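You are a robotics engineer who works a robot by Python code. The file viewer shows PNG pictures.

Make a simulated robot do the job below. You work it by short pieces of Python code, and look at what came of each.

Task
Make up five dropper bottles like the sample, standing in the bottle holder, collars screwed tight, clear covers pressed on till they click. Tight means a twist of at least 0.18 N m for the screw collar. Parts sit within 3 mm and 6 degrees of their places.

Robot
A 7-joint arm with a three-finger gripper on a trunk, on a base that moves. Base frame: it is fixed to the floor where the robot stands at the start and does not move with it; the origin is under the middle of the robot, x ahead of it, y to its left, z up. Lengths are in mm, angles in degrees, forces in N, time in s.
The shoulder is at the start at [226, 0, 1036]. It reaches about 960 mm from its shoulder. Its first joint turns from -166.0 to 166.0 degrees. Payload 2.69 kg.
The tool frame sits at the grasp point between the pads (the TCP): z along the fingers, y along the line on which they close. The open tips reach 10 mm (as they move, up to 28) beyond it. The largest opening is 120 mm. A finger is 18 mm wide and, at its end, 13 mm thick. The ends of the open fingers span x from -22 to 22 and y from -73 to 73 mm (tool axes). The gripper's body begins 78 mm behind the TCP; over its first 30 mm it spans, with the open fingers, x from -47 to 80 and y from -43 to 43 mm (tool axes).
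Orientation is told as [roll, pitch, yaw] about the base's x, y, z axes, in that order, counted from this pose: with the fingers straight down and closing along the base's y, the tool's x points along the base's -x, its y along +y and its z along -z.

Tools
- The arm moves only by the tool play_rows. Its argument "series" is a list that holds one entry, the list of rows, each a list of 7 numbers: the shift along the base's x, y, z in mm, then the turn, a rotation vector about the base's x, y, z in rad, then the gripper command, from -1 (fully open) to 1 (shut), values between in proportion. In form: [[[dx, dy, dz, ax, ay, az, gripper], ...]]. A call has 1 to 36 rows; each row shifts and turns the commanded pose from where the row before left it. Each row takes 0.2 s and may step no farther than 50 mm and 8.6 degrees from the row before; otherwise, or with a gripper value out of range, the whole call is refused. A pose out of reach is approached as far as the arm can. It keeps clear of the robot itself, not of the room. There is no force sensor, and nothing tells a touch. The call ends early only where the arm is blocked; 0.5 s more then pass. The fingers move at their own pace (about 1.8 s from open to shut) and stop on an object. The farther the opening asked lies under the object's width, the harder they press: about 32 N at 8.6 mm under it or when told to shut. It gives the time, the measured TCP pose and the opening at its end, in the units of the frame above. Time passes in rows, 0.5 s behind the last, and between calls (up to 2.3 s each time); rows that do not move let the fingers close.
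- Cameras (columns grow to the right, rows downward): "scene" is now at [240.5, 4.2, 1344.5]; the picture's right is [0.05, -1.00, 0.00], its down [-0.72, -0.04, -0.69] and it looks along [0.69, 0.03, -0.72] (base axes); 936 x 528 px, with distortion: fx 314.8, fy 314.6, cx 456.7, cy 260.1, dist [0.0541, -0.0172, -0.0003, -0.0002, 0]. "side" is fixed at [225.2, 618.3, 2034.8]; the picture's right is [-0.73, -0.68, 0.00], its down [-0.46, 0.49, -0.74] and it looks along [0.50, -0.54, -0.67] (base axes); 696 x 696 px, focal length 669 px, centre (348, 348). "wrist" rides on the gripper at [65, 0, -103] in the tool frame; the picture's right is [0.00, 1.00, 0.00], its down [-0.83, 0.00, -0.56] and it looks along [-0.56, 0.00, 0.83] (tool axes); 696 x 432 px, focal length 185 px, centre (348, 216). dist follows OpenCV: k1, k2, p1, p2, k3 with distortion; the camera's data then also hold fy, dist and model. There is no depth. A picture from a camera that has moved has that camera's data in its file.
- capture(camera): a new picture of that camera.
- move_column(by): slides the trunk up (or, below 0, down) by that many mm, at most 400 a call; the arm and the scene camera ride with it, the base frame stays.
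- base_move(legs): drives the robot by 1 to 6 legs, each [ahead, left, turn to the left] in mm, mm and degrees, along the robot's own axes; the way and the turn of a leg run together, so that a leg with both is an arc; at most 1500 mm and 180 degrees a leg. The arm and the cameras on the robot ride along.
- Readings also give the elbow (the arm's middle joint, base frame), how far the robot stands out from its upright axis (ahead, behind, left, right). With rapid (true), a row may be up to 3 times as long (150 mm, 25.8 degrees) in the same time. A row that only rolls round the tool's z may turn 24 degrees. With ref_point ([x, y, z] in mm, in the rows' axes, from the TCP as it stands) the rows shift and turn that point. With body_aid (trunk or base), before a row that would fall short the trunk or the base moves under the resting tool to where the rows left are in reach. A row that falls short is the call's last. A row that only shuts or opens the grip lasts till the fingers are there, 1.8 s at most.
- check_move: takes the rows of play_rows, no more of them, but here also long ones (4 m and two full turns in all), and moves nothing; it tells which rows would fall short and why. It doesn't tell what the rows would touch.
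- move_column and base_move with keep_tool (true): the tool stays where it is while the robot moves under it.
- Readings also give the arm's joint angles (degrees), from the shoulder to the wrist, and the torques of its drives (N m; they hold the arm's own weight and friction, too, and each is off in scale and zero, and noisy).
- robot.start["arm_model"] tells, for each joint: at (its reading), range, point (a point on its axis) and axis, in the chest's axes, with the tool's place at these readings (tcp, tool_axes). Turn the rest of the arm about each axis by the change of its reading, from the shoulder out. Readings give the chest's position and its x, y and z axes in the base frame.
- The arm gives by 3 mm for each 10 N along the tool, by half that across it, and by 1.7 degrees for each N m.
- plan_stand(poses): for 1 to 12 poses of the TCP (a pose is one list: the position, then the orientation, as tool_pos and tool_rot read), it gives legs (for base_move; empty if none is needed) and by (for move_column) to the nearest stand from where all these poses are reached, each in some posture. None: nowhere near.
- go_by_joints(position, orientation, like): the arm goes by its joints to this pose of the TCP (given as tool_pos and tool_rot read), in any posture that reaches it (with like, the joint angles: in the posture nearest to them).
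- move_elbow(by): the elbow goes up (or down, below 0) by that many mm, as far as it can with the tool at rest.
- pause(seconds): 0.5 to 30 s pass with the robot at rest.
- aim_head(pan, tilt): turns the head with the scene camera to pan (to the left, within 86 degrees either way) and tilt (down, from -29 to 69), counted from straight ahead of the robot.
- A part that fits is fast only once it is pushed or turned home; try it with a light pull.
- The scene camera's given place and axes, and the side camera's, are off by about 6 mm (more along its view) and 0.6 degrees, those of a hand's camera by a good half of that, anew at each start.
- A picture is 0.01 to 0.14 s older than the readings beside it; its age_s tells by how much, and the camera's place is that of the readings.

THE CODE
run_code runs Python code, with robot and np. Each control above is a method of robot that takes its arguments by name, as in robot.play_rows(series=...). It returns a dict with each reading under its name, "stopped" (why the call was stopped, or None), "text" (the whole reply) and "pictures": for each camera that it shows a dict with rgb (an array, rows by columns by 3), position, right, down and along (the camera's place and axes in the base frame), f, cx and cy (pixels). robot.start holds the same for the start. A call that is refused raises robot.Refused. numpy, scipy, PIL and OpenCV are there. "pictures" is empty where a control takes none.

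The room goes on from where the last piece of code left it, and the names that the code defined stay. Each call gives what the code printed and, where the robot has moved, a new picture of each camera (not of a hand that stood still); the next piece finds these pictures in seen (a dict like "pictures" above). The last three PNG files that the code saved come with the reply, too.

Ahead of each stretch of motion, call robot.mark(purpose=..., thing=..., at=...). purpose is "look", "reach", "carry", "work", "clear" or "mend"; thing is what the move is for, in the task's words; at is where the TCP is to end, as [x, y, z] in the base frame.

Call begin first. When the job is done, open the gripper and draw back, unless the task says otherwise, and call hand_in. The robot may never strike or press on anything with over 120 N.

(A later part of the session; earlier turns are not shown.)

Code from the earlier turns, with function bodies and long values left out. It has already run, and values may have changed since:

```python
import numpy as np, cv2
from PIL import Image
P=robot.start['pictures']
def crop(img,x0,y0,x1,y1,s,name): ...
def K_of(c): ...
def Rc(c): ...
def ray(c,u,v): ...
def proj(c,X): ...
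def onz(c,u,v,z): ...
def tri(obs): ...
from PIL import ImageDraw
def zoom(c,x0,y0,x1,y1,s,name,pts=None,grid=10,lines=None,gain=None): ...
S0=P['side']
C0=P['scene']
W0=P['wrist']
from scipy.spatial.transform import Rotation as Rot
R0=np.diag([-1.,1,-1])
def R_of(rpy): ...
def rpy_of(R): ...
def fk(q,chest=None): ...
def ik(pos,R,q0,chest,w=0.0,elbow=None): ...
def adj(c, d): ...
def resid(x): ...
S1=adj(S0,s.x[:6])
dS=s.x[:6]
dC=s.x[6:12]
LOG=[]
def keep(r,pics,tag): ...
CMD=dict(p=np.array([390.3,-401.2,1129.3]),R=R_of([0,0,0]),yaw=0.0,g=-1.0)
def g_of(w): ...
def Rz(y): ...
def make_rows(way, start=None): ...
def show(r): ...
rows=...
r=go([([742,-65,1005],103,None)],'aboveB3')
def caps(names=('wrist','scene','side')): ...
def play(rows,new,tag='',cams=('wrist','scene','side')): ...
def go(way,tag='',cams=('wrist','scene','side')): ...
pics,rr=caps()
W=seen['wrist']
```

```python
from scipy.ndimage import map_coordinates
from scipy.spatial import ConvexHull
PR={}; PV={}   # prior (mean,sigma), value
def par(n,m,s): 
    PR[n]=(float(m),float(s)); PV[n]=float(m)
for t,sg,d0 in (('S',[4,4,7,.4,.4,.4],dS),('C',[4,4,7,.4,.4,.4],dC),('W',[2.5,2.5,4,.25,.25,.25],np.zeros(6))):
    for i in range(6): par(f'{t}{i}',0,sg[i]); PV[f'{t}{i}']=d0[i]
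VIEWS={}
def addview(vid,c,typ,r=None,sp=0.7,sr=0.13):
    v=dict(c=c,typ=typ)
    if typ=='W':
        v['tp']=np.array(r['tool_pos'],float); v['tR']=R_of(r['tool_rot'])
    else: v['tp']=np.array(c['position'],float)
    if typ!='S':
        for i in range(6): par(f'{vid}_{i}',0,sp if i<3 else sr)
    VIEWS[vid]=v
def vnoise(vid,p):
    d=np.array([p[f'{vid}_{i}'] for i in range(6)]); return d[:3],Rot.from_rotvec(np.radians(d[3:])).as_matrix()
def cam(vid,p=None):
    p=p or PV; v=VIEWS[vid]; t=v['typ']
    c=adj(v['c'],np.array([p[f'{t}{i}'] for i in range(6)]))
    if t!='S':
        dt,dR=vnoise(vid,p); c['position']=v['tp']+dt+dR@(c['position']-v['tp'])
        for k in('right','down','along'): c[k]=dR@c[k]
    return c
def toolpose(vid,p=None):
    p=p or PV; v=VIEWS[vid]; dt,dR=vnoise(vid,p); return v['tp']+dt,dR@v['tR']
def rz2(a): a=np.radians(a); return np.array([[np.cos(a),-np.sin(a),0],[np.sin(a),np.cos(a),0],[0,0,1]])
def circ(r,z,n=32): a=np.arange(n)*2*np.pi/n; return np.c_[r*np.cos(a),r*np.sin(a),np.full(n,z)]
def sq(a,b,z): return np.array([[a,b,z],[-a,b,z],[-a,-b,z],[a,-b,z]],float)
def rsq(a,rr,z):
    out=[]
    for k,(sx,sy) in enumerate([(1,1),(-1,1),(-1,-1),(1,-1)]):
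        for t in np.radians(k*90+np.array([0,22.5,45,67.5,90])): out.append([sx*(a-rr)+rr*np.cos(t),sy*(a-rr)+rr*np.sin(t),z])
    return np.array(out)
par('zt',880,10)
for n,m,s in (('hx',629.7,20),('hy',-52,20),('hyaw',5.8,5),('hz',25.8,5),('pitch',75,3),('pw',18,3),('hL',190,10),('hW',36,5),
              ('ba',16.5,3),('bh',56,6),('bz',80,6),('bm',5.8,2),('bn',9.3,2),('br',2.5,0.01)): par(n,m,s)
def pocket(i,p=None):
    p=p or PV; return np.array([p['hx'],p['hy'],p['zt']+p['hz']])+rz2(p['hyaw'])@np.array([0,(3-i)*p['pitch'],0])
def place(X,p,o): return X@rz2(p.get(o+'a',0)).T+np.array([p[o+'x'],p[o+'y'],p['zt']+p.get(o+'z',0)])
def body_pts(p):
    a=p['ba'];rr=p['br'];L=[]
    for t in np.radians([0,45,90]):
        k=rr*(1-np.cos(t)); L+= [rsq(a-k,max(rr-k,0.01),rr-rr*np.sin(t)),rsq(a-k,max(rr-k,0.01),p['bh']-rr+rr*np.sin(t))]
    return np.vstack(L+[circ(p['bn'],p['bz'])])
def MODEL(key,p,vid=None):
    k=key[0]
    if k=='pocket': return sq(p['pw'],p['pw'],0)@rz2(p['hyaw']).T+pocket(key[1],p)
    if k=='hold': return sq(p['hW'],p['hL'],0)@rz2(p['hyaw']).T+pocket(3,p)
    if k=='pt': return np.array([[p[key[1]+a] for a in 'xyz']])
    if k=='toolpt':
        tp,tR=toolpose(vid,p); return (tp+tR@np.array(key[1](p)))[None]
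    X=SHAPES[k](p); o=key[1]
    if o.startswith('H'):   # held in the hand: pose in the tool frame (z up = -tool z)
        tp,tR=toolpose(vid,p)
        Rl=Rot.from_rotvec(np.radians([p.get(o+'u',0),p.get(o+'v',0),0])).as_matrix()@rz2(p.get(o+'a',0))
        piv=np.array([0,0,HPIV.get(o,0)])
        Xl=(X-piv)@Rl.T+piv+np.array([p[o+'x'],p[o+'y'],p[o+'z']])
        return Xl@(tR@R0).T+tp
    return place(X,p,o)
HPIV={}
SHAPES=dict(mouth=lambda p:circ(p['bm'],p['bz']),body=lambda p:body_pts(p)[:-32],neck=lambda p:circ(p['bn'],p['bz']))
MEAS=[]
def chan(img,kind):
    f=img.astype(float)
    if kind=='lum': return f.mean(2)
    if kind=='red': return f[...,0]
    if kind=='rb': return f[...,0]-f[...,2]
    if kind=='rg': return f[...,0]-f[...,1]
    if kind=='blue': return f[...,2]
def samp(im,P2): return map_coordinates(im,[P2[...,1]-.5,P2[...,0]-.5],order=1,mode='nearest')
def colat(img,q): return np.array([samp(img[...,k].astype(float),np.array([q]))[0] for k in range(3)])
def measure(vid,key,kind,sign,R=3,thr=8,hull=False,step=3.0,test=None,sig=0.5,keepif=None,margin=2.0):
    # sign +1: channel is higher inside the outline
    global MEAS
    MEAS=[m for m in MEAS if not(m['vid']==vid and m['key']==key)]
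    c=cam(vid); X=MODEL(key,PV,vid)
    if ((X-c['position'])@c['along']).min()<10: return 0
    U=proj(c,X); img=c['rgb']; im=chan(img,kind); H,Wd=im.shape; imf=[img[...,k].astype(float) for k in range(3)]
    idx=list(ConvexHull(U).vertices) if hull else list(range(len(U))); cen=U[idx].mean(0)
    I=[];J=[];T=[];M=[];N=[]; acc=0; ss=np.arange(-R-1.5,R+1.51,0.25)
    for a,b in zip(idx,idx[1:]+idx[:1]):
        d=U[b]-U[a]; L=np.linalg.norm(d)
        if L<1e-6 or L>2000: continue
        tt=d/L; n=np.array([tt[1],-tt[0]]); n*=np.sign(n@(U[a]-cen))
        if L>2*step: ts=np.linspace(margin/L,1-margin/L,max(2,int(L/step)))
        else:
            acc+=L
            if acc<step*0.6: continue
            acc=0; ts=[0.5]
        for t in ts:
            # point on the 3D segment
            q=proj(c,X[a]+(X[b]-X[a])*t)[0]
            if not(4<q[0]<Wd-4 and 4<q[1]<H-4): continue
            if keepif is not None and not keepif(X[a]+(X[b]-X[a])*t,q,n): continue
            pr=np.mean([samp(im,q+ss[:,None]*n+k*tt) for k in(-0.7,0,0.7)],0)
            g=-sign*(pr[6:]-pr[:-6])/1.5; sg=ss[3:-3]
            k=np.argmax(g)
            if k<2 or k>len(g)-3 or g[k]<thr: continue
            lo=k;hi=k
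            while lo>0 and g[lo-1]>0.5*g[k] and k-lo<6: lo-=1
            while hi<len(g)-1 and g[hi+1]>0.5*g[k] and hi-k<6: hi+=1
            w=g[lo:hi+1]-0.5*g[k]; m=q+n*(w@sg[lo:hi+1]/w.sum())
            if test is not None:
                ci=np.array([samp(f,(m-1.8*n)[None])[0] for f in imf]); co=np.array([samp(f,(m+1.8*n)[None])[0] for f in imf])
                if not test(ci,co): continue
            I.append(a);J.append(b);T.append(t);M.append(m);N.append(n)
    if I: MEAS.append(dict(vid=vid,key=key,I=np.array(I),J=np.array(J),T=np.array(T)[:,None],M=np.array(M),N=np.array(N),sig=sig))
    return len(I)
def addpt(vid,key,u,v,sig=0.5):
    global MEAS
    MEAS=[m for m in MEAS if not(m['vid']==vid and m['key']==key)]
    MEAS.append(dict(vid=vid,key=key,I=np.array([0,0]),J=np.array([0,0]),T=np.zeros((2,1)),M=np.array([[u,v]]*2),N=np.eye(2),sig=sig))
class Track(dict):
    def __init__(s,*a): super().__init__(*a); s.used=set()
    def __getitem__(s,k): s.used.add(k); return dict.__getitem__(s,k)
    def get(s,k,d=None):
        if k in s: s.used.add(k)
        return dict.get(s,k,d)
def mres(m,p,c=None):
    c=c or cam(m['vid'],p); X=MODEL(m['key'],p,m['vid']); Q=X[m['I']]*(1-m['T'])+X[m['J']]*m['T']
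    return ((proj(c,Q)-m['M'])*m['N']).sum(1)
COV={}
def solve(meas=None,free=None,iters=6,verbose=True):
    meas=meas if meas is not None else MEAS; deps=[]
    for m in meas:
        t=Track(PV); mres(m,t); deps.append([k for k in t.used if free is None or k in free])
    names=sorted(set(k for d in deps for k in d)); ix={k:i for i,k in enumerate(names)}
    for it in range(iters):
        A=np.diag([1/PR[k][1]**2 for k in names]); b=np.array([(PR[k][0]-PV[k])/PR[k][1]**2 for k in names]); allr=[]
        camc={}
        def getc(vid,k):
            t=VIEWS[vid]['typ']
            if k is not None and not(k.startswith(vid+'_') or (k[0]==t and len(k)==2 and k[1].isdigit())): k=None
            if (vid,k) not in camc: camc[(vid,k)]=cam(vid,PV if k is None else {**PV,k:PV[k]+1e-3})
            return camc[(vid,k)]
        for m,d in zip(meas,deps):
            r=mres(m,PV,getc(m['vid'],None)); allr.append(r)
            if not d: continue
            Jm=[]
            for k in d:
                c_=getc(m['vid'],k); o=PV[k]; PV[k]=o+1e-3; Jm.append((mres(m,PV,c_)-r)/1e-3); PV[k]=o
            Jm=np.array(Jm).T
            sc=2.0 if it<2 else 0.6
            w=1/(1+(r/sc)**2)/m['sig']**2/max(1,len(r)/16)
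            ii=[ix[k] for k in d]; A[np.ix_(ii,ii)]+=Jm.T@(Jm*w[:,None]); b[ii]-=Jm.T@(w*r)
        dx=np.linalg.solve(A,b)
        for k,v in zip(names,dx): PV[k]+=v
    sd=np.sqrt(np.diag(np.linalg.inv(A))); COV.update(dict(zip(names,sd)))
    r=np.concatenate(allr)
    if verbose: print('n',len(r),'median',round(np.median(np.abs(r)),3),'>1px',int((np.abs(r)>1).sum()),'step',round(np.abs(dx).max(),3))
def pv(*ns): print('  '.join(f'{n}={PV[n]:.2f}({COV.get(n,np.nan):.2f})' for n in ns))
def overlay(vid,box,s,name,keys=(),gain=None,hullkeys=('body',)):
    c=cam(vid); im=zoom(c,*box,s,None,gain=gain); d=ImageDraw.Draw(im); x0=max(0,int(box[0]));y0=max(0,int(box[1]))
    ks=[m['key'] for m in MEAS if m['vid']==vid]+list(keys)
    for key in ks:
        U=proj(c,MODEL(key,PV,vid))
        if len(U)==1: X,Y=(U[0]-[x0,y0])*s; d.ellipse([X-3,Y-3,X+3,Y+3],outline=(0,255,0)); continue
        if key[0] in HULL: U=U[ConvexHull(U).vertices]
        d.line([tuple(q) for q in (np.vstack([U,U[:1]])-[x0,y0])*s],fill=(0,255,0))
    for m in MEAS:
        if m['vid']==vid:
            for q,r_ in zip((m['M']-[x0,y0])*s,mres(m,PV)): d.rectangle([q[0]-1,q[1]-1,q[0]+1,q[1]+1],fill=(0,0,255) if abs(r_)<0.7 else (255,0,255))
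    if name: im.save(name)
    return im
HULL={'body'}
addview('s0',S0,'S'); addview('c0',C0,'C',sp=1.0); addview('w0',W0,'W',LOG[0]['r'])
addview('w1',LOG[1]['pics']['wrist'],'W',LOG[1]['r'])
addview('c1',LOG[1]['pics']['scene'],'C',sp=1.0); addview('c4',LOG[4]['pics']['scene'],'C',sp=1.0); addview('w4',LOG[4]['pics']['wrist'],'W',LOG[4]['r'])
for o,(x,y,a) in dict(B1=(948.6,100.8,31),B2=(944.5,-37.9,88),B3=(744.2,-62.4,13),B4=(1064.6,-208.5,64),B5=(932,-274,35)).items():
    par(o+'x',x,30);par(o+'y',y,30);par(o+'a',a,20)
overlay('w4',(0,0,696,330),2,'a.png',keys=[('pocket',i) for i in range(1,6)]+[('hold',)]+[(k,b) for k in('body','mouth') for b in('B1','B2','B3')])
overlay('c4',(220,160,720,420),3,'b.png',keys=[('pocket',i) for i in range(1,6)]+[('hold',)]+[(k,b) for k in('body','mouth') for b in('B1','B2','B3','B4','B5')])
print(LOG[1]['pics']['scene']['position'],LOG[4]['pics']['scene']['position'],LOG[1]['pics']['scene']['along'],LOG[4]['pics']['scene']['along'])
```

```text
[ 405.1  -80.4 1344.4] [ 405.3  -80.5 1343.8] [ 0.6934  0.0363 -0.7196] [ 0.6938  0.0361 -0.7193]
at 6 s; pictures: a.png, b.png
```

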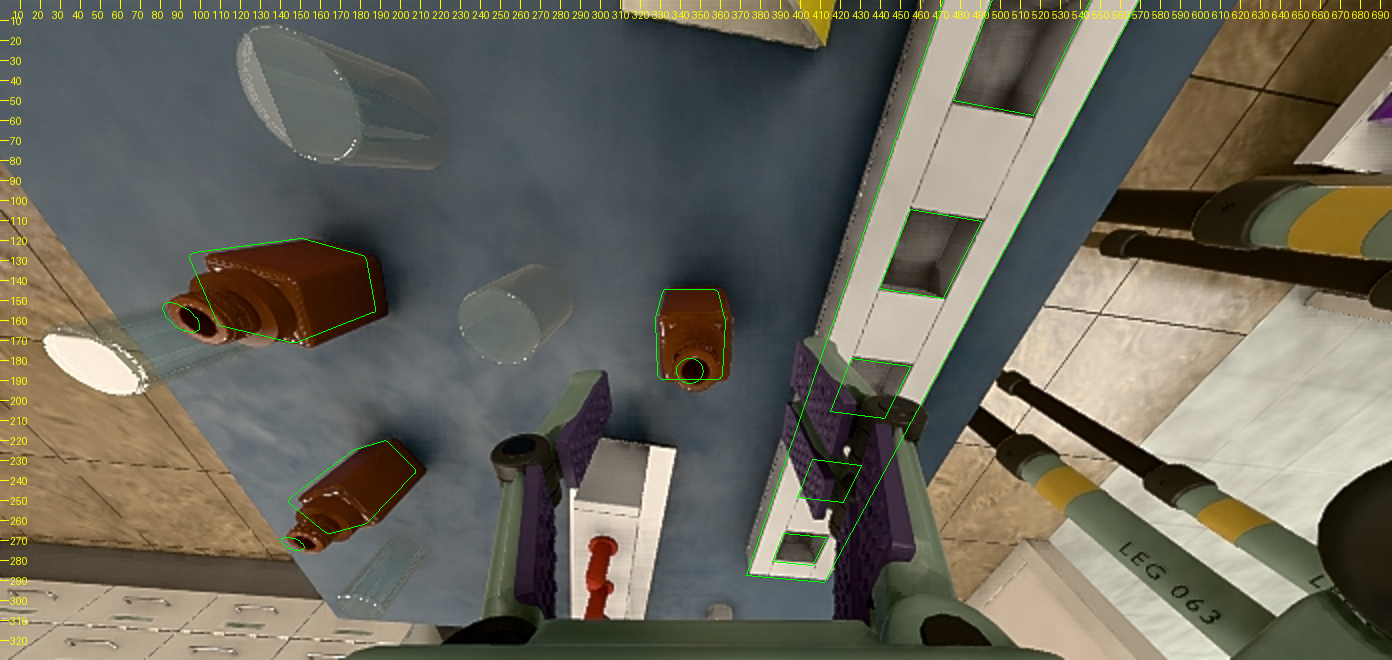

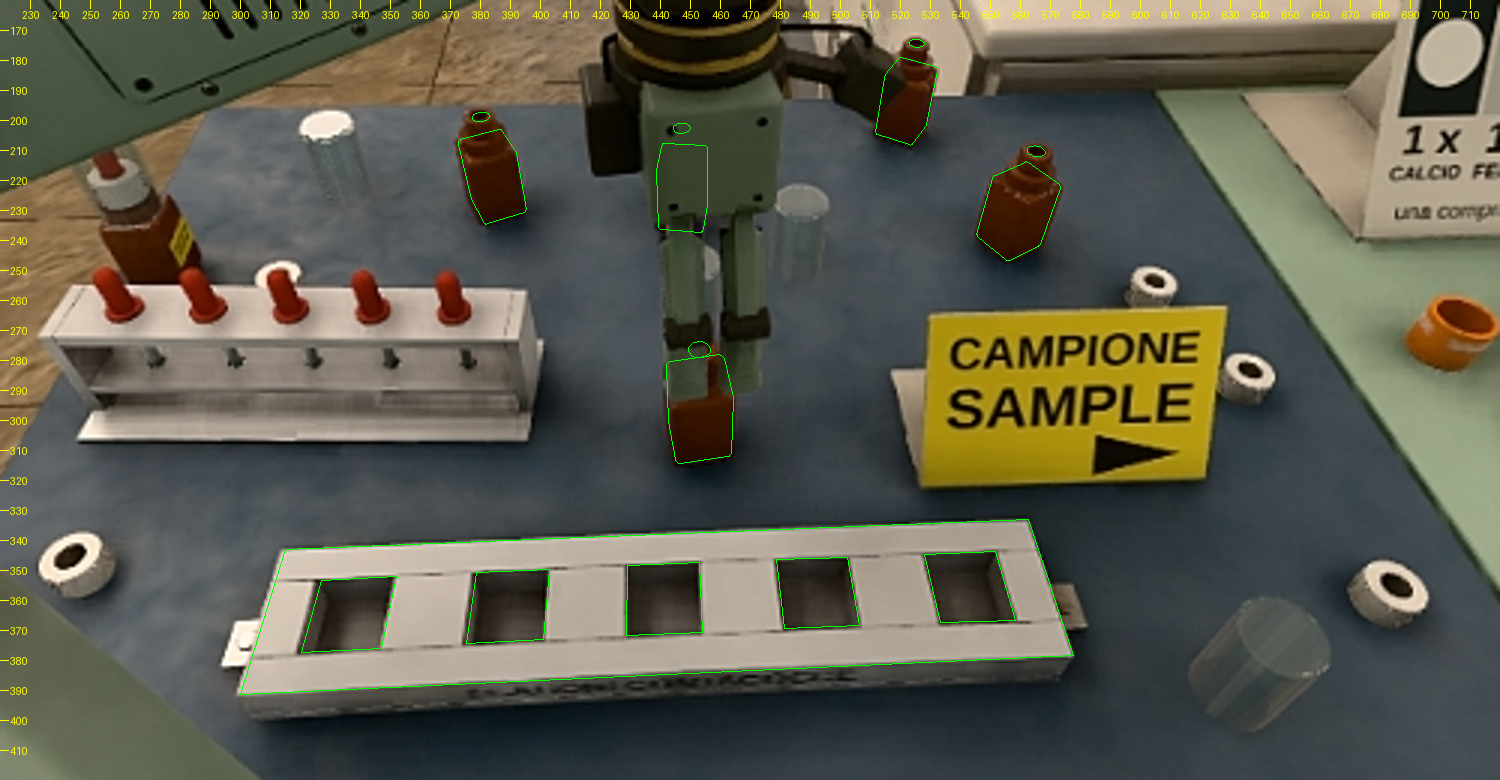

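```python
def iswhite(c): return c.min()>110 and c.max()-c.min()<45
def isgrey(c): return c.max()-c.min()<28 and c[1]<=c[0]+3 and c[2]<=c[1]+4
def isblue(c): return c[2]>c[0]+2 and c[1]>c[0]-1 and c[2]>=c[1]-4
def isbrown(c): return c[0]>c[1]*1.35+5 and c[0]>c[2]*1.7+5
def m_holder(vid,pockets=(1,2,3,4,5),R=3,outer=True):
    n=0
    for i in pockets: n+=measure(vid,('pocket',i),'lum',-1,R=R,thr=15,test=lambda ci,co:iswhite(co) and isgrey(ci))
    if outer: n+=measure(vid,('hold',),'red',1,R=R,thr=15,step=8,test=lambda ci,co:iswhite(ci) and (isgrey(co) or isblue(co)))
    return n
def m_bottle(vid,b,R=3,mouth=True):
    n=measure(vid,('body',b),'rb',1,R=R,thr=10,hull=True,test=lambda ci,co:isbrown(ci) and isblue(co),sig=0.6)
    if mouth: n+=measure(vid,('mouth',b),'red',-1,R=min(R,2.5),thr=8,step=2,test=lambda ci,co:isbrown(co) and ci[0]<co[0]*0.8)
    return n
for b,(u,v) in dict(B1=(149.8,272),B2=(99,159.5),B3=(347.8,185.6)).items():
    X=onz(cam('w4'),u,v,960); print(b,X)
PV['B2x']=940;PV['B3x']=742;PV['B1x']=944
# finger pads at opening 70.1
par('tip70',22,8); par('padw',8.5,0.7); par('fx',13,0.3); par('padl',30,10); par('gap',0,0.5)
FP={'s_n':lambda p:[p['padw'],-35.05-p['gap'],p['tip70']],'s_f':lambda p:[-p['padw'],-35.05-p['gap'],p['tip70']],
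    'a_n':lambda p:[p['fx']+p['padw'],35.05+p['gap'],p['tip70']],'a_f':lambda p:[p['fx']-p['padw'],35.05+p['gap'],p['tip70']],
    'b_n':lambda p:[-p['fx']+p['padw'],35.05+p['gap'],p['tip70']],'b_f':lambda p:[-p['fx']-p['padw'],35.05+p['gap'],p['tip70']],
    's_nu':lambda p:[p['padw'],-35.05-p['gap'],p['tip70']-p['padl']],'s_fu':lambda p:[-p['padw'],-35.05-p['gap'],p['tip70']-p['padl']],
    'a_nu':lambda p:[p['fx']+p['padw'],35.05+p['gap'],p['tip70']-p['padl']],'a_fu':lambda p:[p['fx']-p['padw'],35.05+p['gap'],p['tip70']-p['padl']],
    'b_nu':lambda p:[-p['fx']+p['padw'],35.05+p['gap'],p['tip70']-p['padl']],'b_fu':lambda p:[-p['fx']-p['padw'],35.05+p['gap'],p['tip70']-p['padl']]}
for it,R_ in enumerate((4,3,2)):
    for v in('s0','c0','c1','c4','w4','w0','w1'):
        n=m_holder(v,R=R_)
        for b in {'s0':'12345','c0':'1234','c1':'1234','c4':'1345','w4':'123'}.get(v,''): n+=m_bottle(v,'B'+b,R=R_,mouth=not(v=='c4' and b=='3'))
        if it==2: print(v,n)
    solve()
pv(*[f'W{i}' for i in range(6)]);pv(*[f'C{i}' for i in range(6)]);pv(*[f'w4_{i}' for i in range(6)])
pv('zt','hx','hy','hyaw','hz','pitch','pw','hL','hW','ba','bh','bz','bm')
for b in '12345': pv(*['B'+b+a for a in 'xya'])
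overlay('w4',(270,130,440,270),8,'a.png',keys=[('toolpt',f) for f in FP.values()],gain=0.6)
overlay('w4',(70,100,250,290),6,'b.png',gain=0.7)
```

```text
B1 [944.78325411  99.96151286 960.        ]
B2 [938.49343671 -38.88356612 960.        ]
B3 [741.7437226  -62.95877294 960.        ]
n 1500 median 0.103 >1px 40 step 0.069
n 1538 median 0.1 >1px 30 step 0.043
s0 297
c0 199
c1 252
c4 313
w4 381
w0 60
w1 26
n 1528 median 0.097 >1px 20 step 0.028
W0=-0.50(1.40)  W1=-0.71(1.71)  W2=-4.28(2.24)  W3=0.07(0.11)  W4=0.21(0.13)  W5=0.06(0.15)
C0=3.29(1.34)  C1=-0.51(2.00)  C2=7.82(2.15)  C3=-0.42(0.11)  C4=-0.41(0.15)  C5=0.59(0.14)
w4_0=0.08(0.69)  w4_1=0.02(0.69)  w4_2=0.18(0.65)  w4_3=0.04(0.11)  w4_4=-0.04(0.10)  w4_5=-0.02(0.11)
zt=880.77(2.86)  hx=629.50(1.09)  hy=-54.33(0.98)  hyaw=6.06(0.16)  hz=25.92(0.45)  pitch=75.08(0.28)  pw=18.81(0.08)  hL=190.25(0.76)  hW=35.92(0.16)  ba=17.32(0.10)  bh=57.47(0.58)  bz=81.72(0.42)  bm=5.94(0.08)
B1x=946.54(2.03)  B1y=99.01(1.74)  B1a=29.56(0.99)
B2x=943.04(1.98)  B2y=-39.30(1.60)  B2a=86.74(0.95)
B3x=743.40(1.35)  B3y=-64.69(1.17)  B3a=13.81(0.77)
B4x=1064.46(2.57)  B4y=-210.04(2.02)  B4a=65.03(1.68)
B5x=932.76(2.15)  B5y=-276.14(1.82)  B5a=33.79(1.89)
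at 6 s; pictures: a.png, b.png
```

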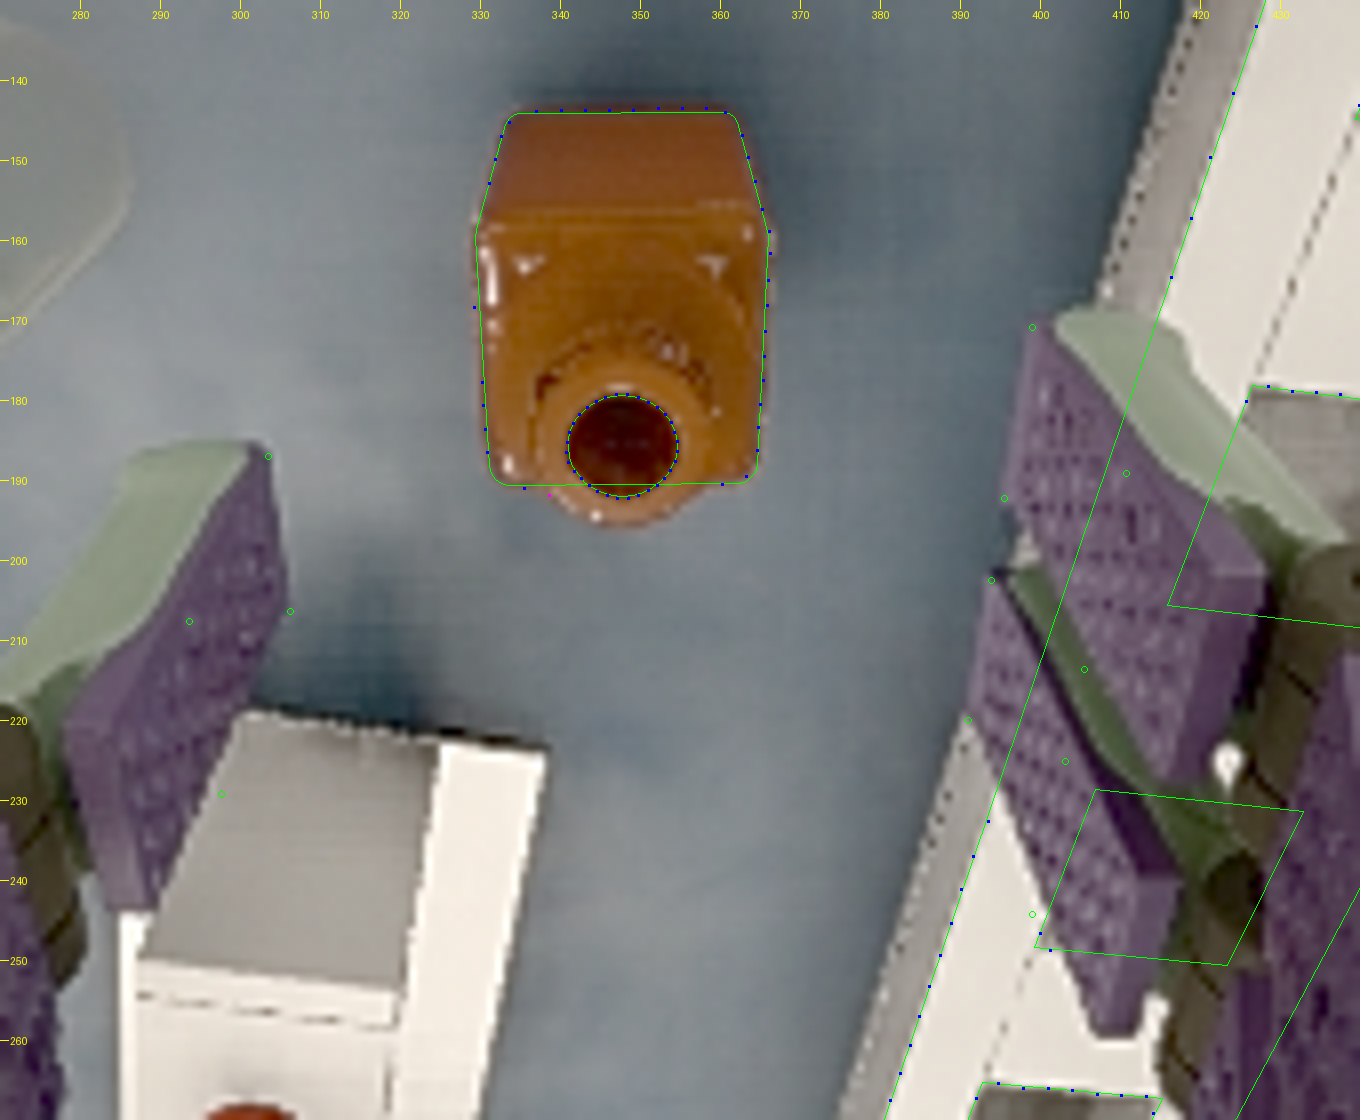

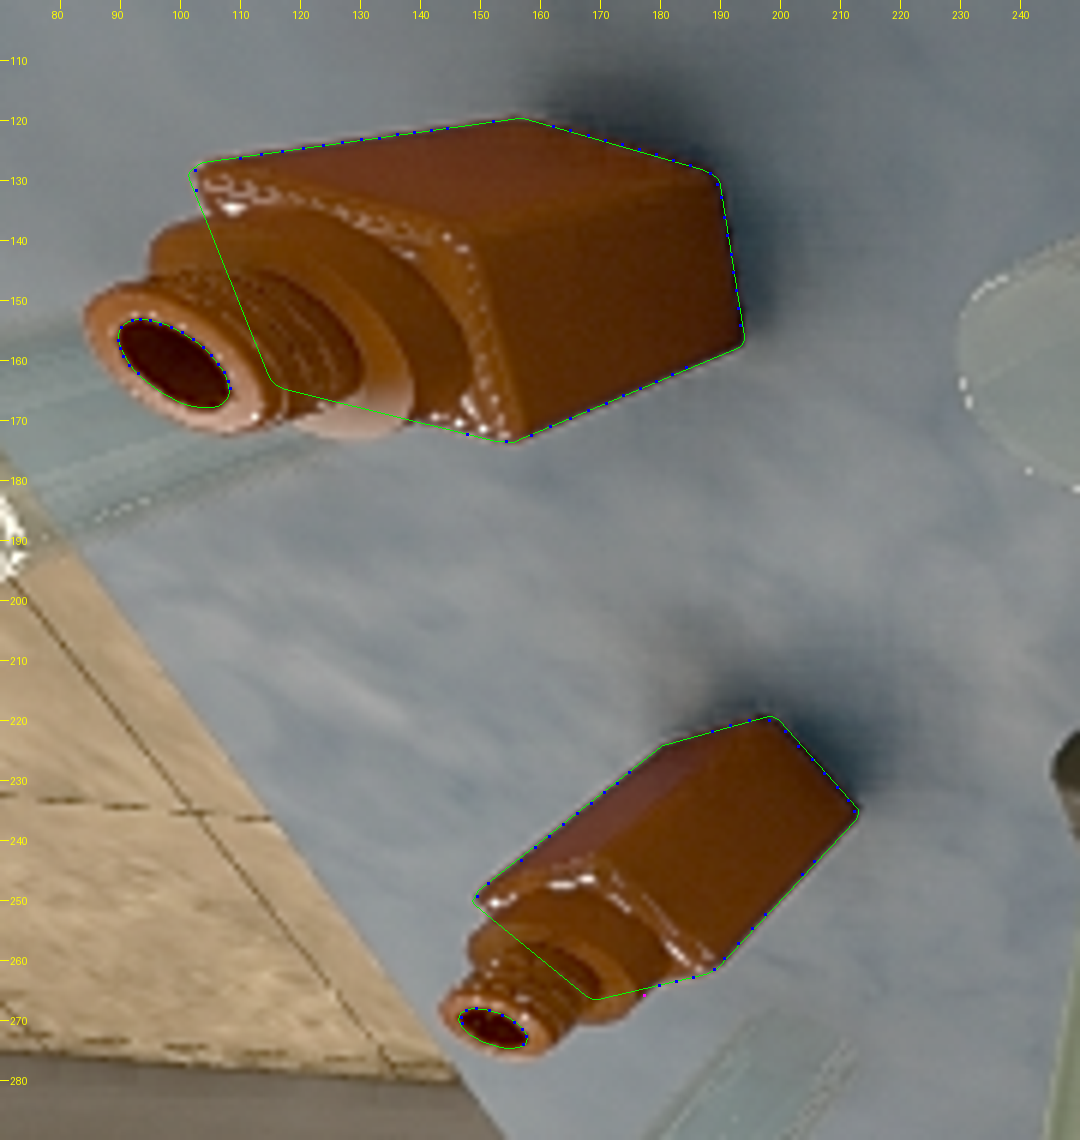

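```python
par('padl',45,10); par('gapu',0,1.5)
for k,(sx,off,sy) in dict(s_nu=(1,0,-1),s_fu=(-1,0,-1),a_nu=(1,1,1),a_fu=(-1,1,1),b_nu=(1,-1,1),b_fu=(-1,-1,1)).items():
    FP[k]=(lambda sx,off,sy:lambda p:[off*p['fx']+sx*p['padw'],sy*(35.05+p['gapu']),p['tip70']-p['padl']])(sx,off,sy)
for k,(u,v) in dict(s_n=(303.3,186.0),s_f=(306,206),a_n=(398.8,170.0),a_f=(395.0,193.0),b_n=(393.7,201.5),b_f=(390.8,220.3),s_nu=(284.7,221),s_fu=(289,243.7),a_nu=(420.5,201.7),b_nu=(410,239.7),b_fu=(406.7,259.3)).items():
    addpt('w4',('toolpt',FP[k]),u,v,0.6)
solve()
pv(*[f'W{i}' for i in range(6)]);pv('tip70','padw','fx','padl','gap','gapu')
pv('zt','hx','hy','hyaw','hz','pitch','pw','hL','hW','ba','bh','bz','bm')
for b in '12345': pv(*['B'+b+a for a in 'xya'])
print([np.round(mres(m,PV),1).tolist() for m in MEAS if m['key'][0]=='toolpt'])
print([np.round(pocket(i),1) for i in range(1,6)])
```

```text
n 1550 median 0.098 >1px 22 step 0.028
W0=-0.24(0.28)  W1=-0.44(1.41)  W2=-4.17(2.05)  W3=0.07(0.10)  W4=0.21(0.11)  W5=0.10(0.11)
tip70=22.33(2.60)  padw=8.55(0.19)  fx=12.89(0.20)  padl=45.11(0.70)  gap=0.00(0.35)  gapu=1.08(0.42)
zt=881.02(2.58)  hx=629.31(0.67)  hy=-54.19(0.78)  hyaw=6.09(0.13)  hz=25.89(0.44)  pitch=75.03(0.20)  pw=18.80(0.06)  hL=190.12(0.57)  hW=35.89(0.13)  ba=17.31(0.09)  bh=57.44(0.56)  bz=81.66(0.36)  bm=5.94(0.08)
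B1x=946.06(1.16)  B1y=99.23(1.31)  B1a=29.59(0.99)
B2x=942.63(1.06)  B2y=-38.99(1.16)  B2a=86.78(0.95)
B3x=743.13(0.68)  B3y=-64.48(0.87)  B3a=13.84(0.76)
B4x=1064.03(1.48)  B4y=-209.55(1.46)  B4a=65.06(1.68)
B5x=932.46(1.20)  B5y=-275.67(1.28)  B5a=33.82(1.89)
[[-0.1, 0.4], [-0.0, -0.1], [-0.1, 0.4], [0.2, -1.0], [-0.1, 0.3], [-0.1, -0.8], [-0.1, -0.1], [0.8, 0.3], [-0.0, -0.4], [0.8, -0.3], [-1.1, 0.4]]
[array([613.4,  95. , 906.9]), array([621.3,  20.4, 906.9]), array([629.3, -54.2, 906.9]), array([ 637.3, -128.8,  906.9]), array([ 645.2, -203.4,  906.9])]
at 6 s; pictures: none, as the robot has not moved
```

```python
robot.mark(purpose="reach",thing="bottle",at=[743.1,-64.5,943])
r=go([([743.1,-64.4,975],103.7,g_of(54),1),([743.1,-64.4,952],None,None,1),([743.1,-64.4,943],None,None,1),([743.1,-64.4,943],None,g_of(24),2)],'gripB3')
robot.mark(purpose="carry",thing="bottle",at=[629.3,-54.2,947])
r=go([([743.1,-64.4,960],None,None,1),([730,-63,982],102,None,1),([650,-56,987],97,None,2),([629.3,-54.2,979],96.1,None,2)],'overP3')
zoom(LOG[-1]['pics']['wrist'],230,90,470,310,5,'a.png',gain=0.75)
```

```text
# 5 gripB3 5 rows
t 8.4 pos [742.4, -65.2, 942.6] rot [0.2, 0.2, 103.8] open 36.2 stopped None
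  cmd [743.1 -64.4 943. ] 103.7 err [-0.7 -0.8 -0.4] q [-70.2, 103.3, 71.9, 127.7, 68.1, 95.6, 15.5] tq [-0.04, 12.98, -8.62, -3.53, -0.05, 0.11, -0.14] elb [540.5, 232.4, 1129.7] trunk 0.0
# 6 overP3 6 rows
t 10.1 pos [629.2, -54.9, 979.3] rot [-0.1, -0.2, 96.5] open 36.2 stopped None
  cmd [629.3 -54.2 979. ] 96.1 err [-0.1 -0.7  0.3] q [-84.5, 105.0, 55.4, 142.4, 53.5, 97.5, 18.6] tq [-0.5, 11.02, -6.29, -5.89, -0.04, 0.07, -0.17] elb [453.4, 255.0, 1150.3] trunk 0.0
at 10 s; pictures: scene, wrist, side, a.png
```

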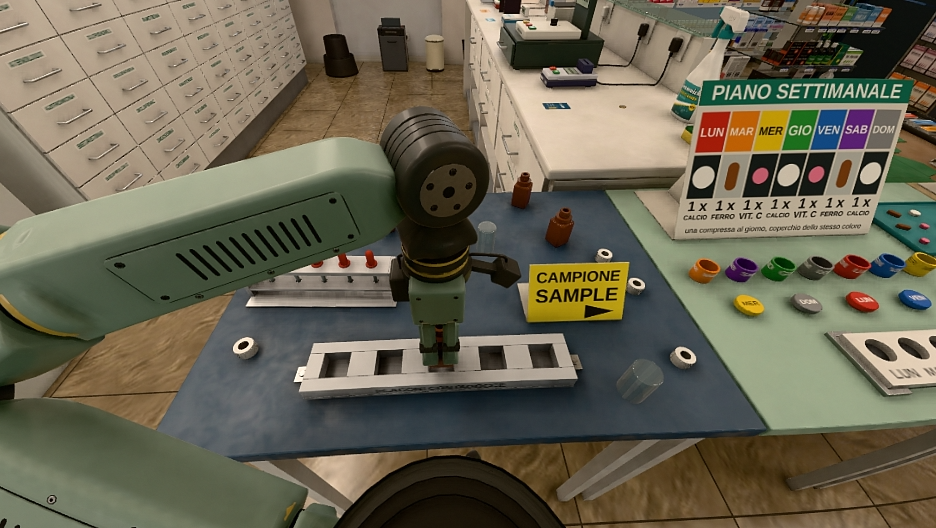

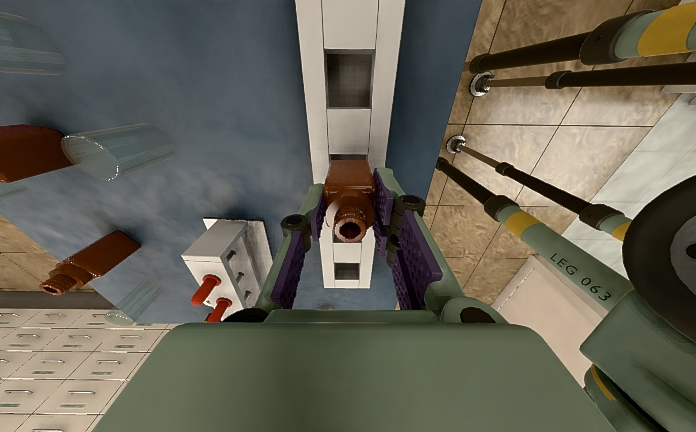

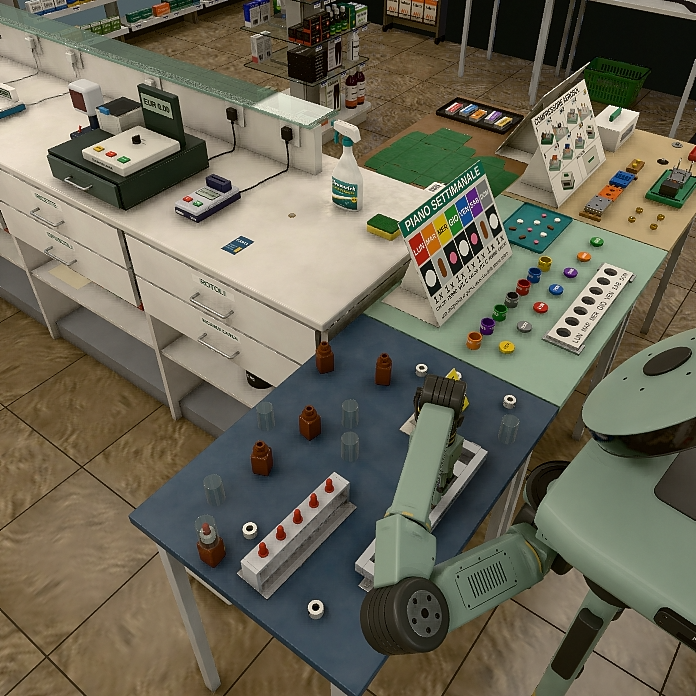

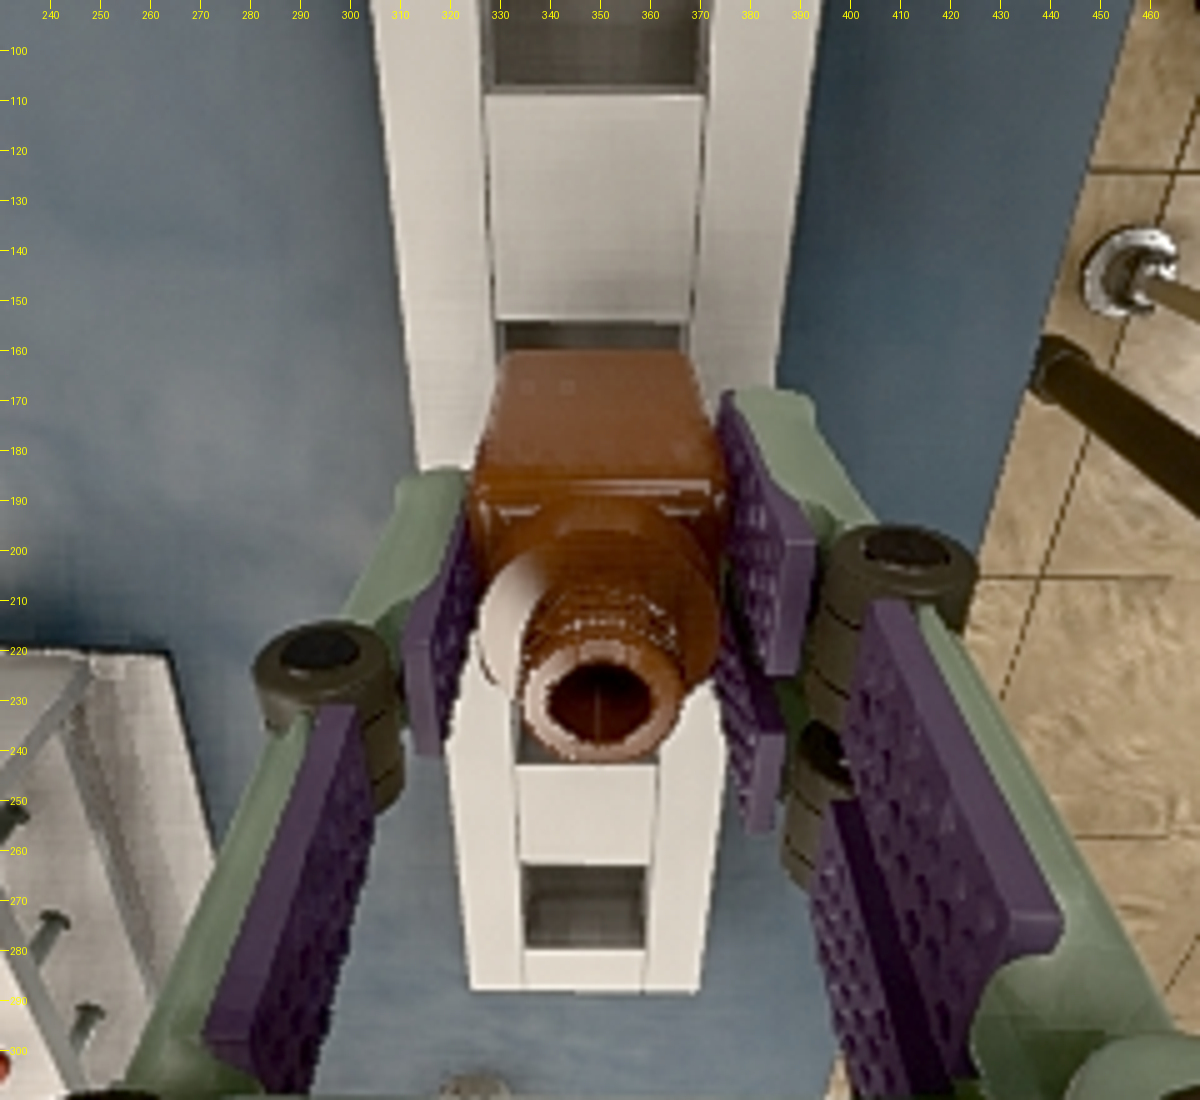

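```python
def aw(i): addview(f'w{i}',LOG[i]['pics']['wrist'],'W',LOG[i]['r']); return f'w{i}'
def ac(i): addview(f'c{i}',LOG[i]['pics']['scene'],'C',sp=1.0); return f'c{i}'
def ispurple(c): return c[2]>c[1]+8 and c[0]>c[1]+4 and c[2]>c[0]-12
def held(o,z,piv=0,sz=1.0,sxy=3,st=1.5,sa=2,x=0,y=0):
    par(o+'x',x,sxy);par(o+'y',y,sxy);par(o+'z',z,sz);par(o+'u',0,st);par(o+'v',0,st);par(o+'a',0,sa);HPIV[o]=piv
def m_heldbottle(v,o,R=3):
    n=measure(v,('body',o),'rb',1,R=R,thr=8,hull=True,step=2,test=lambda ci,co:ci[0]>ci[2]+25 and (isblue(co) or isgrey(co) or iswhite(co)),sig=0.6,keepif=lambda X,q,n:q[1]<184)
    n+=measure(v,('mouth',o),'red',-1,R=R,thr=8,step=2,test=lambda ci,co:ci[0]<co[0]*0.7)
    return n
v5=aw(5);v6=aw(6)
held('HB3',-62,piv=45,sz=2.5)
for R_ in(4,3,2):
    print(m_holder(v5,R=R_),m_holder(v6,R=R_),m_heldbottle(v5,'HB3',R_),m_heldbottle(v6,'HB3',R_),m_bottle(v6,'B1',R_),m_bottle(v5,'B1',R_),m_bottle(v5,'B2',R_))
    solve(iters=4)
pv(*[f'W{i}' for i in range(6)]);pv(*['HB3'+a for a in 'xyzuva'])
pv('zt','hx','hy','hyaw','hz','pitch','pw','hL','hW','ba','bh','bz','bm','tip70')
pv(*[f'w5_{i}' for i in range(6)]);pv(*[f'w6_{i}' for i in range(6)])
SHAPES['axis']=lambda p:np.array([[0,0,0],[0,0,100.],[100,0,0.]])
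def heldinfo(v,o,target):
    A=MODEL(('axis',o),PV,v); ax=(A[1]-A[0])/100; ex=A[2]-A[0]
    print('base',np.round(A[0],2),'tilt dx,dy deg',np.round(np.degrees(ax[:2]),2),'yaw',round(np.degrees(np.arctan2(ex[1],ex[0])),2),'target-base',np.round(target-A[0],2)); return A
heldinfo(v5,'HB3',np.array([PV['B3x'],PV['B3y'],PV['zt']]));heldinfo(v6,'HB3',pocket(3))
overlay(v6,(290,35,410,255),6,'a.png',gain=0.7)
```

```text
252 191 68 64 36 48 53
n 2262 median 0.105 >1px 42 step 0.129
252 188 68 64 36 56 52
n 2266 median 0.102 >1px 36 step 0.122
252 188 68 64 36 56 52
n 2266 median 0.101 >1px 37 step 0.122
W0=-0.23(0.25)  W1=-1.03(1.09)  W2=-3.63(1.53)  W3=0.09(0.08)  W4=0.22(0.09)  W5=0.11(0.10)
HB3x=-0.45(0.76)  HB3y=0.77(0.20)  HB3z=-61.07(1.80)  HB3u=-0.35(0.25)  HB3v=-0.42(0.35)  HB3a=0.06(0.86)
zt=880.05(1.86)  hx=629.21(0.44)  hy=-54.13(0.64)  hyaw=6.10(0.12)  hz=25.64(0.38)  pitch=75.05(0.18)  pw=18.81(0.05)  hL=190.15(0.53)  hW=35.91(0.11)  ba=17.33(0.07)  bh=57.30(0.47)  bz=81.44(0.27)  bm=5.95(0.06)  tip70=23.29(2.06)
w5_0=0.26(0.44)  w5_1=-0.12(0.42)  w5_2=0.15(0.41)  w5_3=0.05(0.08)  w5_4=0.04(0.07)  w5_5=0.02(0.07)
w6_0=0.05(0.42)  w6_1=-0.07(0.42)  w6_2=0.41(0.44)  w6_3=0.02(0.10)  w6_4=-0.00(0.08)  w6_5=-0.04(0.07)
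base [742.01 -65.76 881.69] tilt dx,dy deg [-0.06 -0.3 ] yaw 103.88 target-base [ 1.04  1.37 -1.64]
base [628.86 -54.9  918.64] tilt dx,dy deg [-0.38 -0.68] yaw 96.52 target-base [  0.34   0.77 -12.95]
at 10 s; pictures: a.png
```

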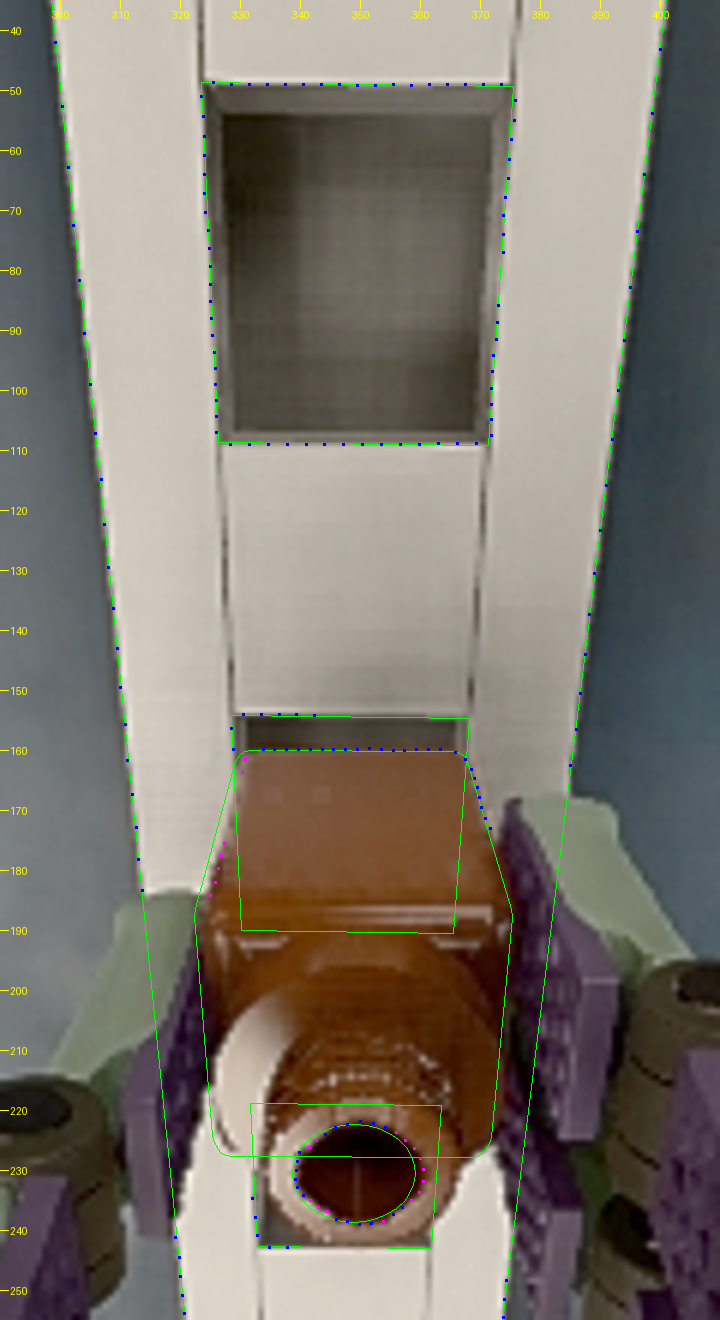

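```python
MEAS=[m for m in MEAS if not(m['vid']=='w5' and m['key'][-1]=='HB3')]
held('HB3a',-62,piv=45,sz=2.5); 
par('pd',22,5)
_M=MODEL
def MODEL(key,p,vid=None):
    if key[0]=='floor': return sq(p['pw'],p['pw'],-p['pd'])@rz2(p['hyaw']).T+pocket(key[1],p)
    return _M(key,p,vid)
for R_ in(3,2):
    m_heldbottle(v6,'HB3',R_); m_heldbottle(v5,'HB3a',R_)
    print(measure(v6,('floor',4),'lum',-1,R=1.6,thr=4))
    solve(iters=4)
pv(*['HB3'+a for a in 'xyzuva']);pv(*['HB3a'+a for a in 'xyzuva']);pv('pd','zt','hz','ba','bm');pv(*[f'W{i}' for i in range(6)])
heldinfo(v5,'HB3a',np.array([PV['B3x'],PV['B3y'],PV['zt']]));heldinfo(v6,'HB3',pocket(3))
a=overlay(v6,(300,40,400,255),6,None,gain=0.7);b=overlay(v5,(300,40,400,255),6,None,gain=0.7)
def hcat(ims,name):
    o=Image.new('RGB',(sum(i.width for i in ims),max(i.height for i in ims))); x=0
    for i in ims: o.paste(i,(x,0)); x+=i.width
    o.save(name)
hcat([a,b],'a.png')
```

```text
25
n 2291 median 0.097 >1px 23 step 0.127
24
n 2291 median 0.097 >1px 24 step 0.131
HB3x=-0.12(0.80)  HB3y=1.37(0.24)  HB3z=-61.73(1.58)  HB3u=-0.49(0.32)  HB3v=-0.07(0.41)  HB3a=-0.41(1.07)
HB3ax=-0.10(0.77)  HB3ay=0.29(0.22)  HB3az=-61.36(1.56)  HB3au=-0.03(0.28)  HB3av=-0.36(0.39)  HB3aa=-0.03(1.09)
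pd=21.31(1.14)  zt=880.25(1.59)  hz=25.70(0.38)  ba=17.28(0.07)  bm=6.03(0.06)
W0=-0.24(0.25)  W1=-0.91(0.96)  W2=-3.84(1.33)  W3=0.09(0.08)  W4=0.22(0.09)  W5=0.11(0.10)
base [742.13 -65.39 881.39] tilt dx,dy deg [ 0.24 -0.17] yaw 103.79 target-base [ 0.91  0.99 -1.14]
base [628.38 -54.92 918.  ] tilt dx,dy deg [-0.56 -0.35] yaw 96.05 target-base [  0.84   0.79 -12.04]
at 10 s; pictures: a.png
```

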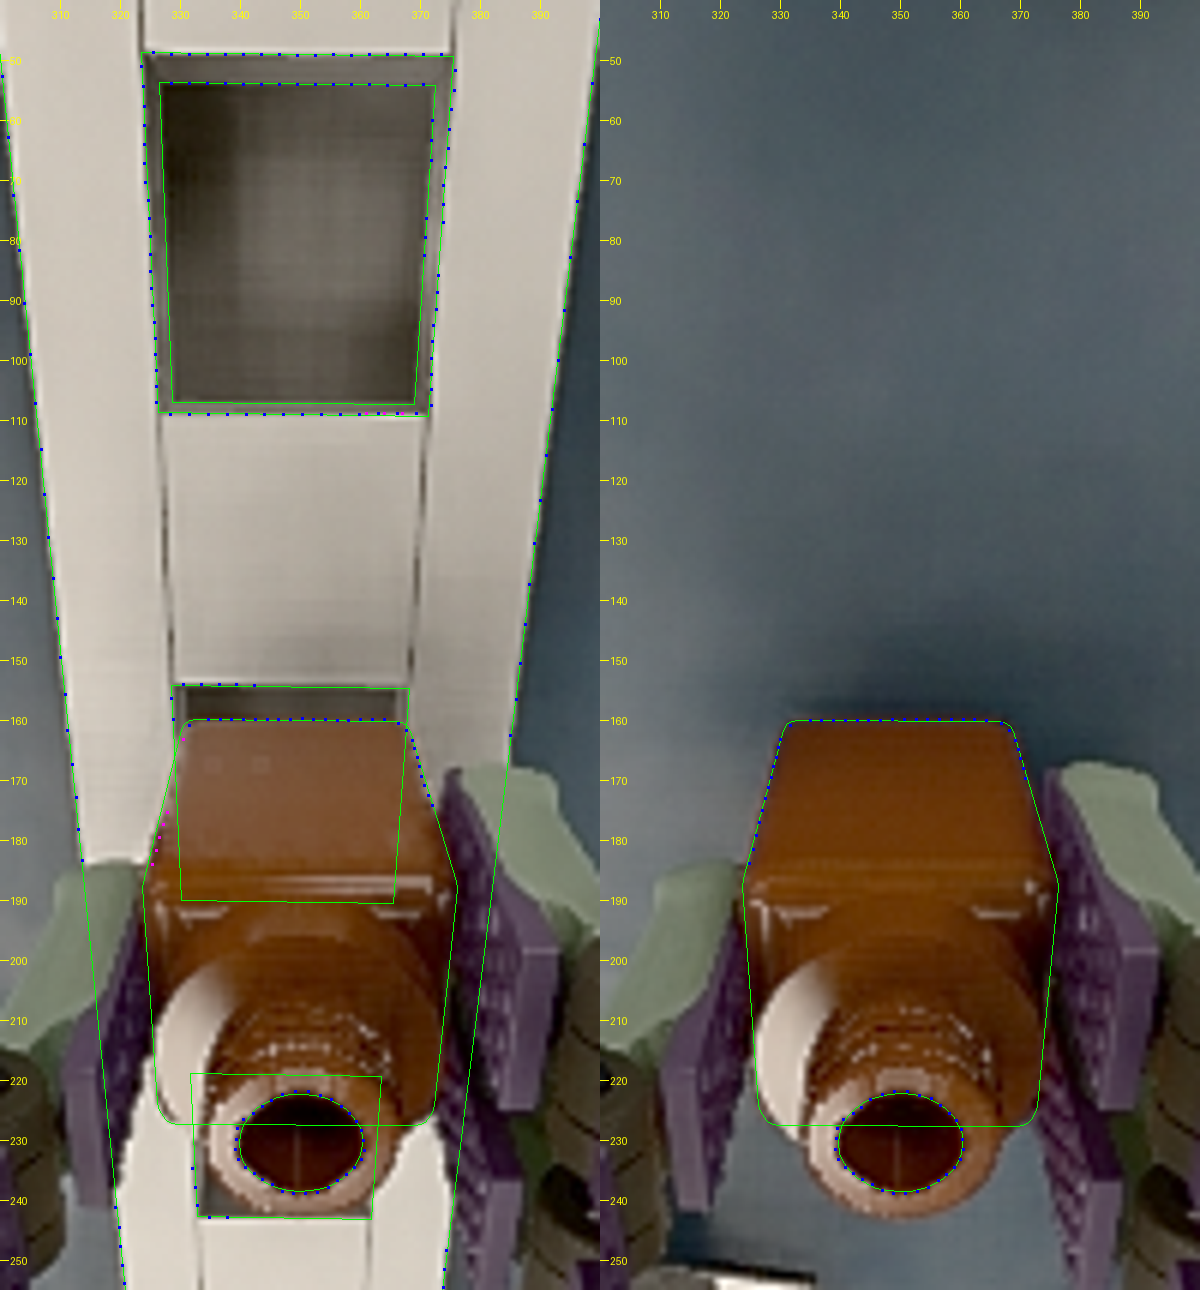

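```python
for v in('w0','w1','w4','w5','w6'):
    V=VIEWS[v]; c=V['c']; print(v,np.round(V['tR'].T@(c['position']-V['tp']),2),np.round(Rc(c)@V['tR'],4).tolist(),c['age_s'])
```

```text
w0 [  64.9    1.6 -102.4] [[0.0049, 1.0, -0.0002], [-0.8318, 0.0039, -0.555], [-0.555, 0.0029, 0.8318]] 0.052
w1 [  65.2    -1.49 -103.7 ] [[0.0045, 1.0, -0.0013], [-0.8312, 0.0029, -0.5559], [-0.5559, 0.0035, 0.8312]] 0.049
w4 [  65.2    -0.78 -102.78] [[0.0052, 1.0, -0.0004], [-0.8313, 0.0042, -0.5558], [-0.5558, 0.0032, 0.8313]] 0.03
w5 [  64.21   -0.54 -101.78] [[0.004, 1.0, -0.0003], [-0.8314, 0.0032, -0.5556], [-0.5556, 0.0025, 0.8315]] 0.03
w6 [  64.54    0.88 -102.03] [[0.0043, 1.0, 0.0012], [-0.8316, 0.0042, -0.5555], [-0.5555, 0.0014, 0.8315]] 0.047
at 10 s; pictures: none, as the robot has not moved
```

```python
MT=np.array([65,0,-102.7]); MR=np.mean([Rc(VIEWS[v]['c'])@VIEWS[v]['tR'] for v in('w0','w1','w4','w5','w6')],0); u_,_,vt=np.linalg.svd(MR); MR=u_@vt
def tool_from_cam(c):
    R=Rc(c); u_,_,vt=np.linalg.svd(R); R=u_@vt; tR=R.T@MR; return np.array(c['position'])-tR@MT,tR
def aw(i):
    v=f'w{i}'; addview(v,LOG[i]['pics']['wrist'],'W',LOG[i]['r'],sp=0.4,sr=0.07); VIEWS[v]['tp'],VIEWS[v]['tR']=tool_from_cam(VIEWS[v]['c']); return v
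for i in(0,1,4,5,6): aw(i)
solve(); 
for R_ in(2,):
    m_heldbottle(v6,'HB3',R_); m_heldbottle(v5,'HB3a',R_); solve(iters=4)
pv(*['HB3'+a for a in 'xyzuva']);pv(*['HB3a'+a for a in 'xyzuva']);pv('pd','zt','hz','ba','bm','tip70');pv(*[f'W{i}' for i in range(6)])
for v in('w4','w5','w6'): pv(*[f'{v}_{i}' for i in range(6)]); print('  tool-cmd',np.round(toolpose(v)[0]-LOG[int(v[1:])]['cmd'][0],2))
heldinfo(v5,'HB3a',np.array([PV['B3x'],PV['B3y'],PV['zt']]));heldinfo(v6,'HB3',pocket(3));
```

```text
n 2291 median 0.098 >1px 25 step 0.049
n 2291 median 0.099 >1px 24 step 0.127
HB3x=-0.69(0.76)  HB3y=-0.02(0.24)  HB3z=-61.69(1.57)  HB3u=-0.40(0.32)  HB3v=-0.06(0.40)  HB3a=-0.38(1.07)
HB3ax=-1.02(0.72)  HB3ay=0.14(0.22)  HB3az=-61.08(1.55)  HB3au=-0.05(0.28)  HB3av=-0.33(0.38)  HB3aa=0.02(1.09)
pd=21.51(1.09)  zt=879.66(1.55)  hz=25.73(0.36)  ba=17.30(0.07)  bm=6.04(0.06)  tip70=23.67(1.79)
W0=-0.94(0.22)  W1=-1.38(0.93)  W2=-3.73(1.31)  W3=0.11(0.05)  W4=0.22(0.07)  W5=0.12(0.08)
w4_0=-0.03(0.27)  w4_1=0.21(0.26)  w4_2=-0.17(0.26)  w4_3=0.01(0.05)  w4_4=-0.02(0.05)  w4_5=-0.01(0.04)
  tool-cmd [ 0.51  0.61 -0.38]
w5_0=0.19(0.27)  w5_1=-0.14(0.25)  w5_2=0.03(0.25)  w5_3=0.02(0.05)  w5_4=0.03(0.05)  w5_5=0.03(0.04)
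  tool-cmd [-0.15 -0.04 -1.29]
w6_0=-0.06(0.27)  w6_1=-0.08(0.27)  w6_2=0.28(0.28)  w6_3=0.01(0.06)  w6_4=-0.00(0.05)  w6_5=-0.03(0.05)
  tool-cmd [-0.92 -0.41 -0.1 ]
base [742.84 -65.44 880.64] tilt dx,dy deg [ 0.21 -0.11] yaw 103.81 target-base [ 0.95  0.96 -0.98]
base [628.95 -54.98 917.21] tilt dx,dy deg [-0.55 -0.32] yaw 96.08 target-base [  0.87   0.75 -11.83]
at 10 s; pictures: none, as the robot has not moved
```

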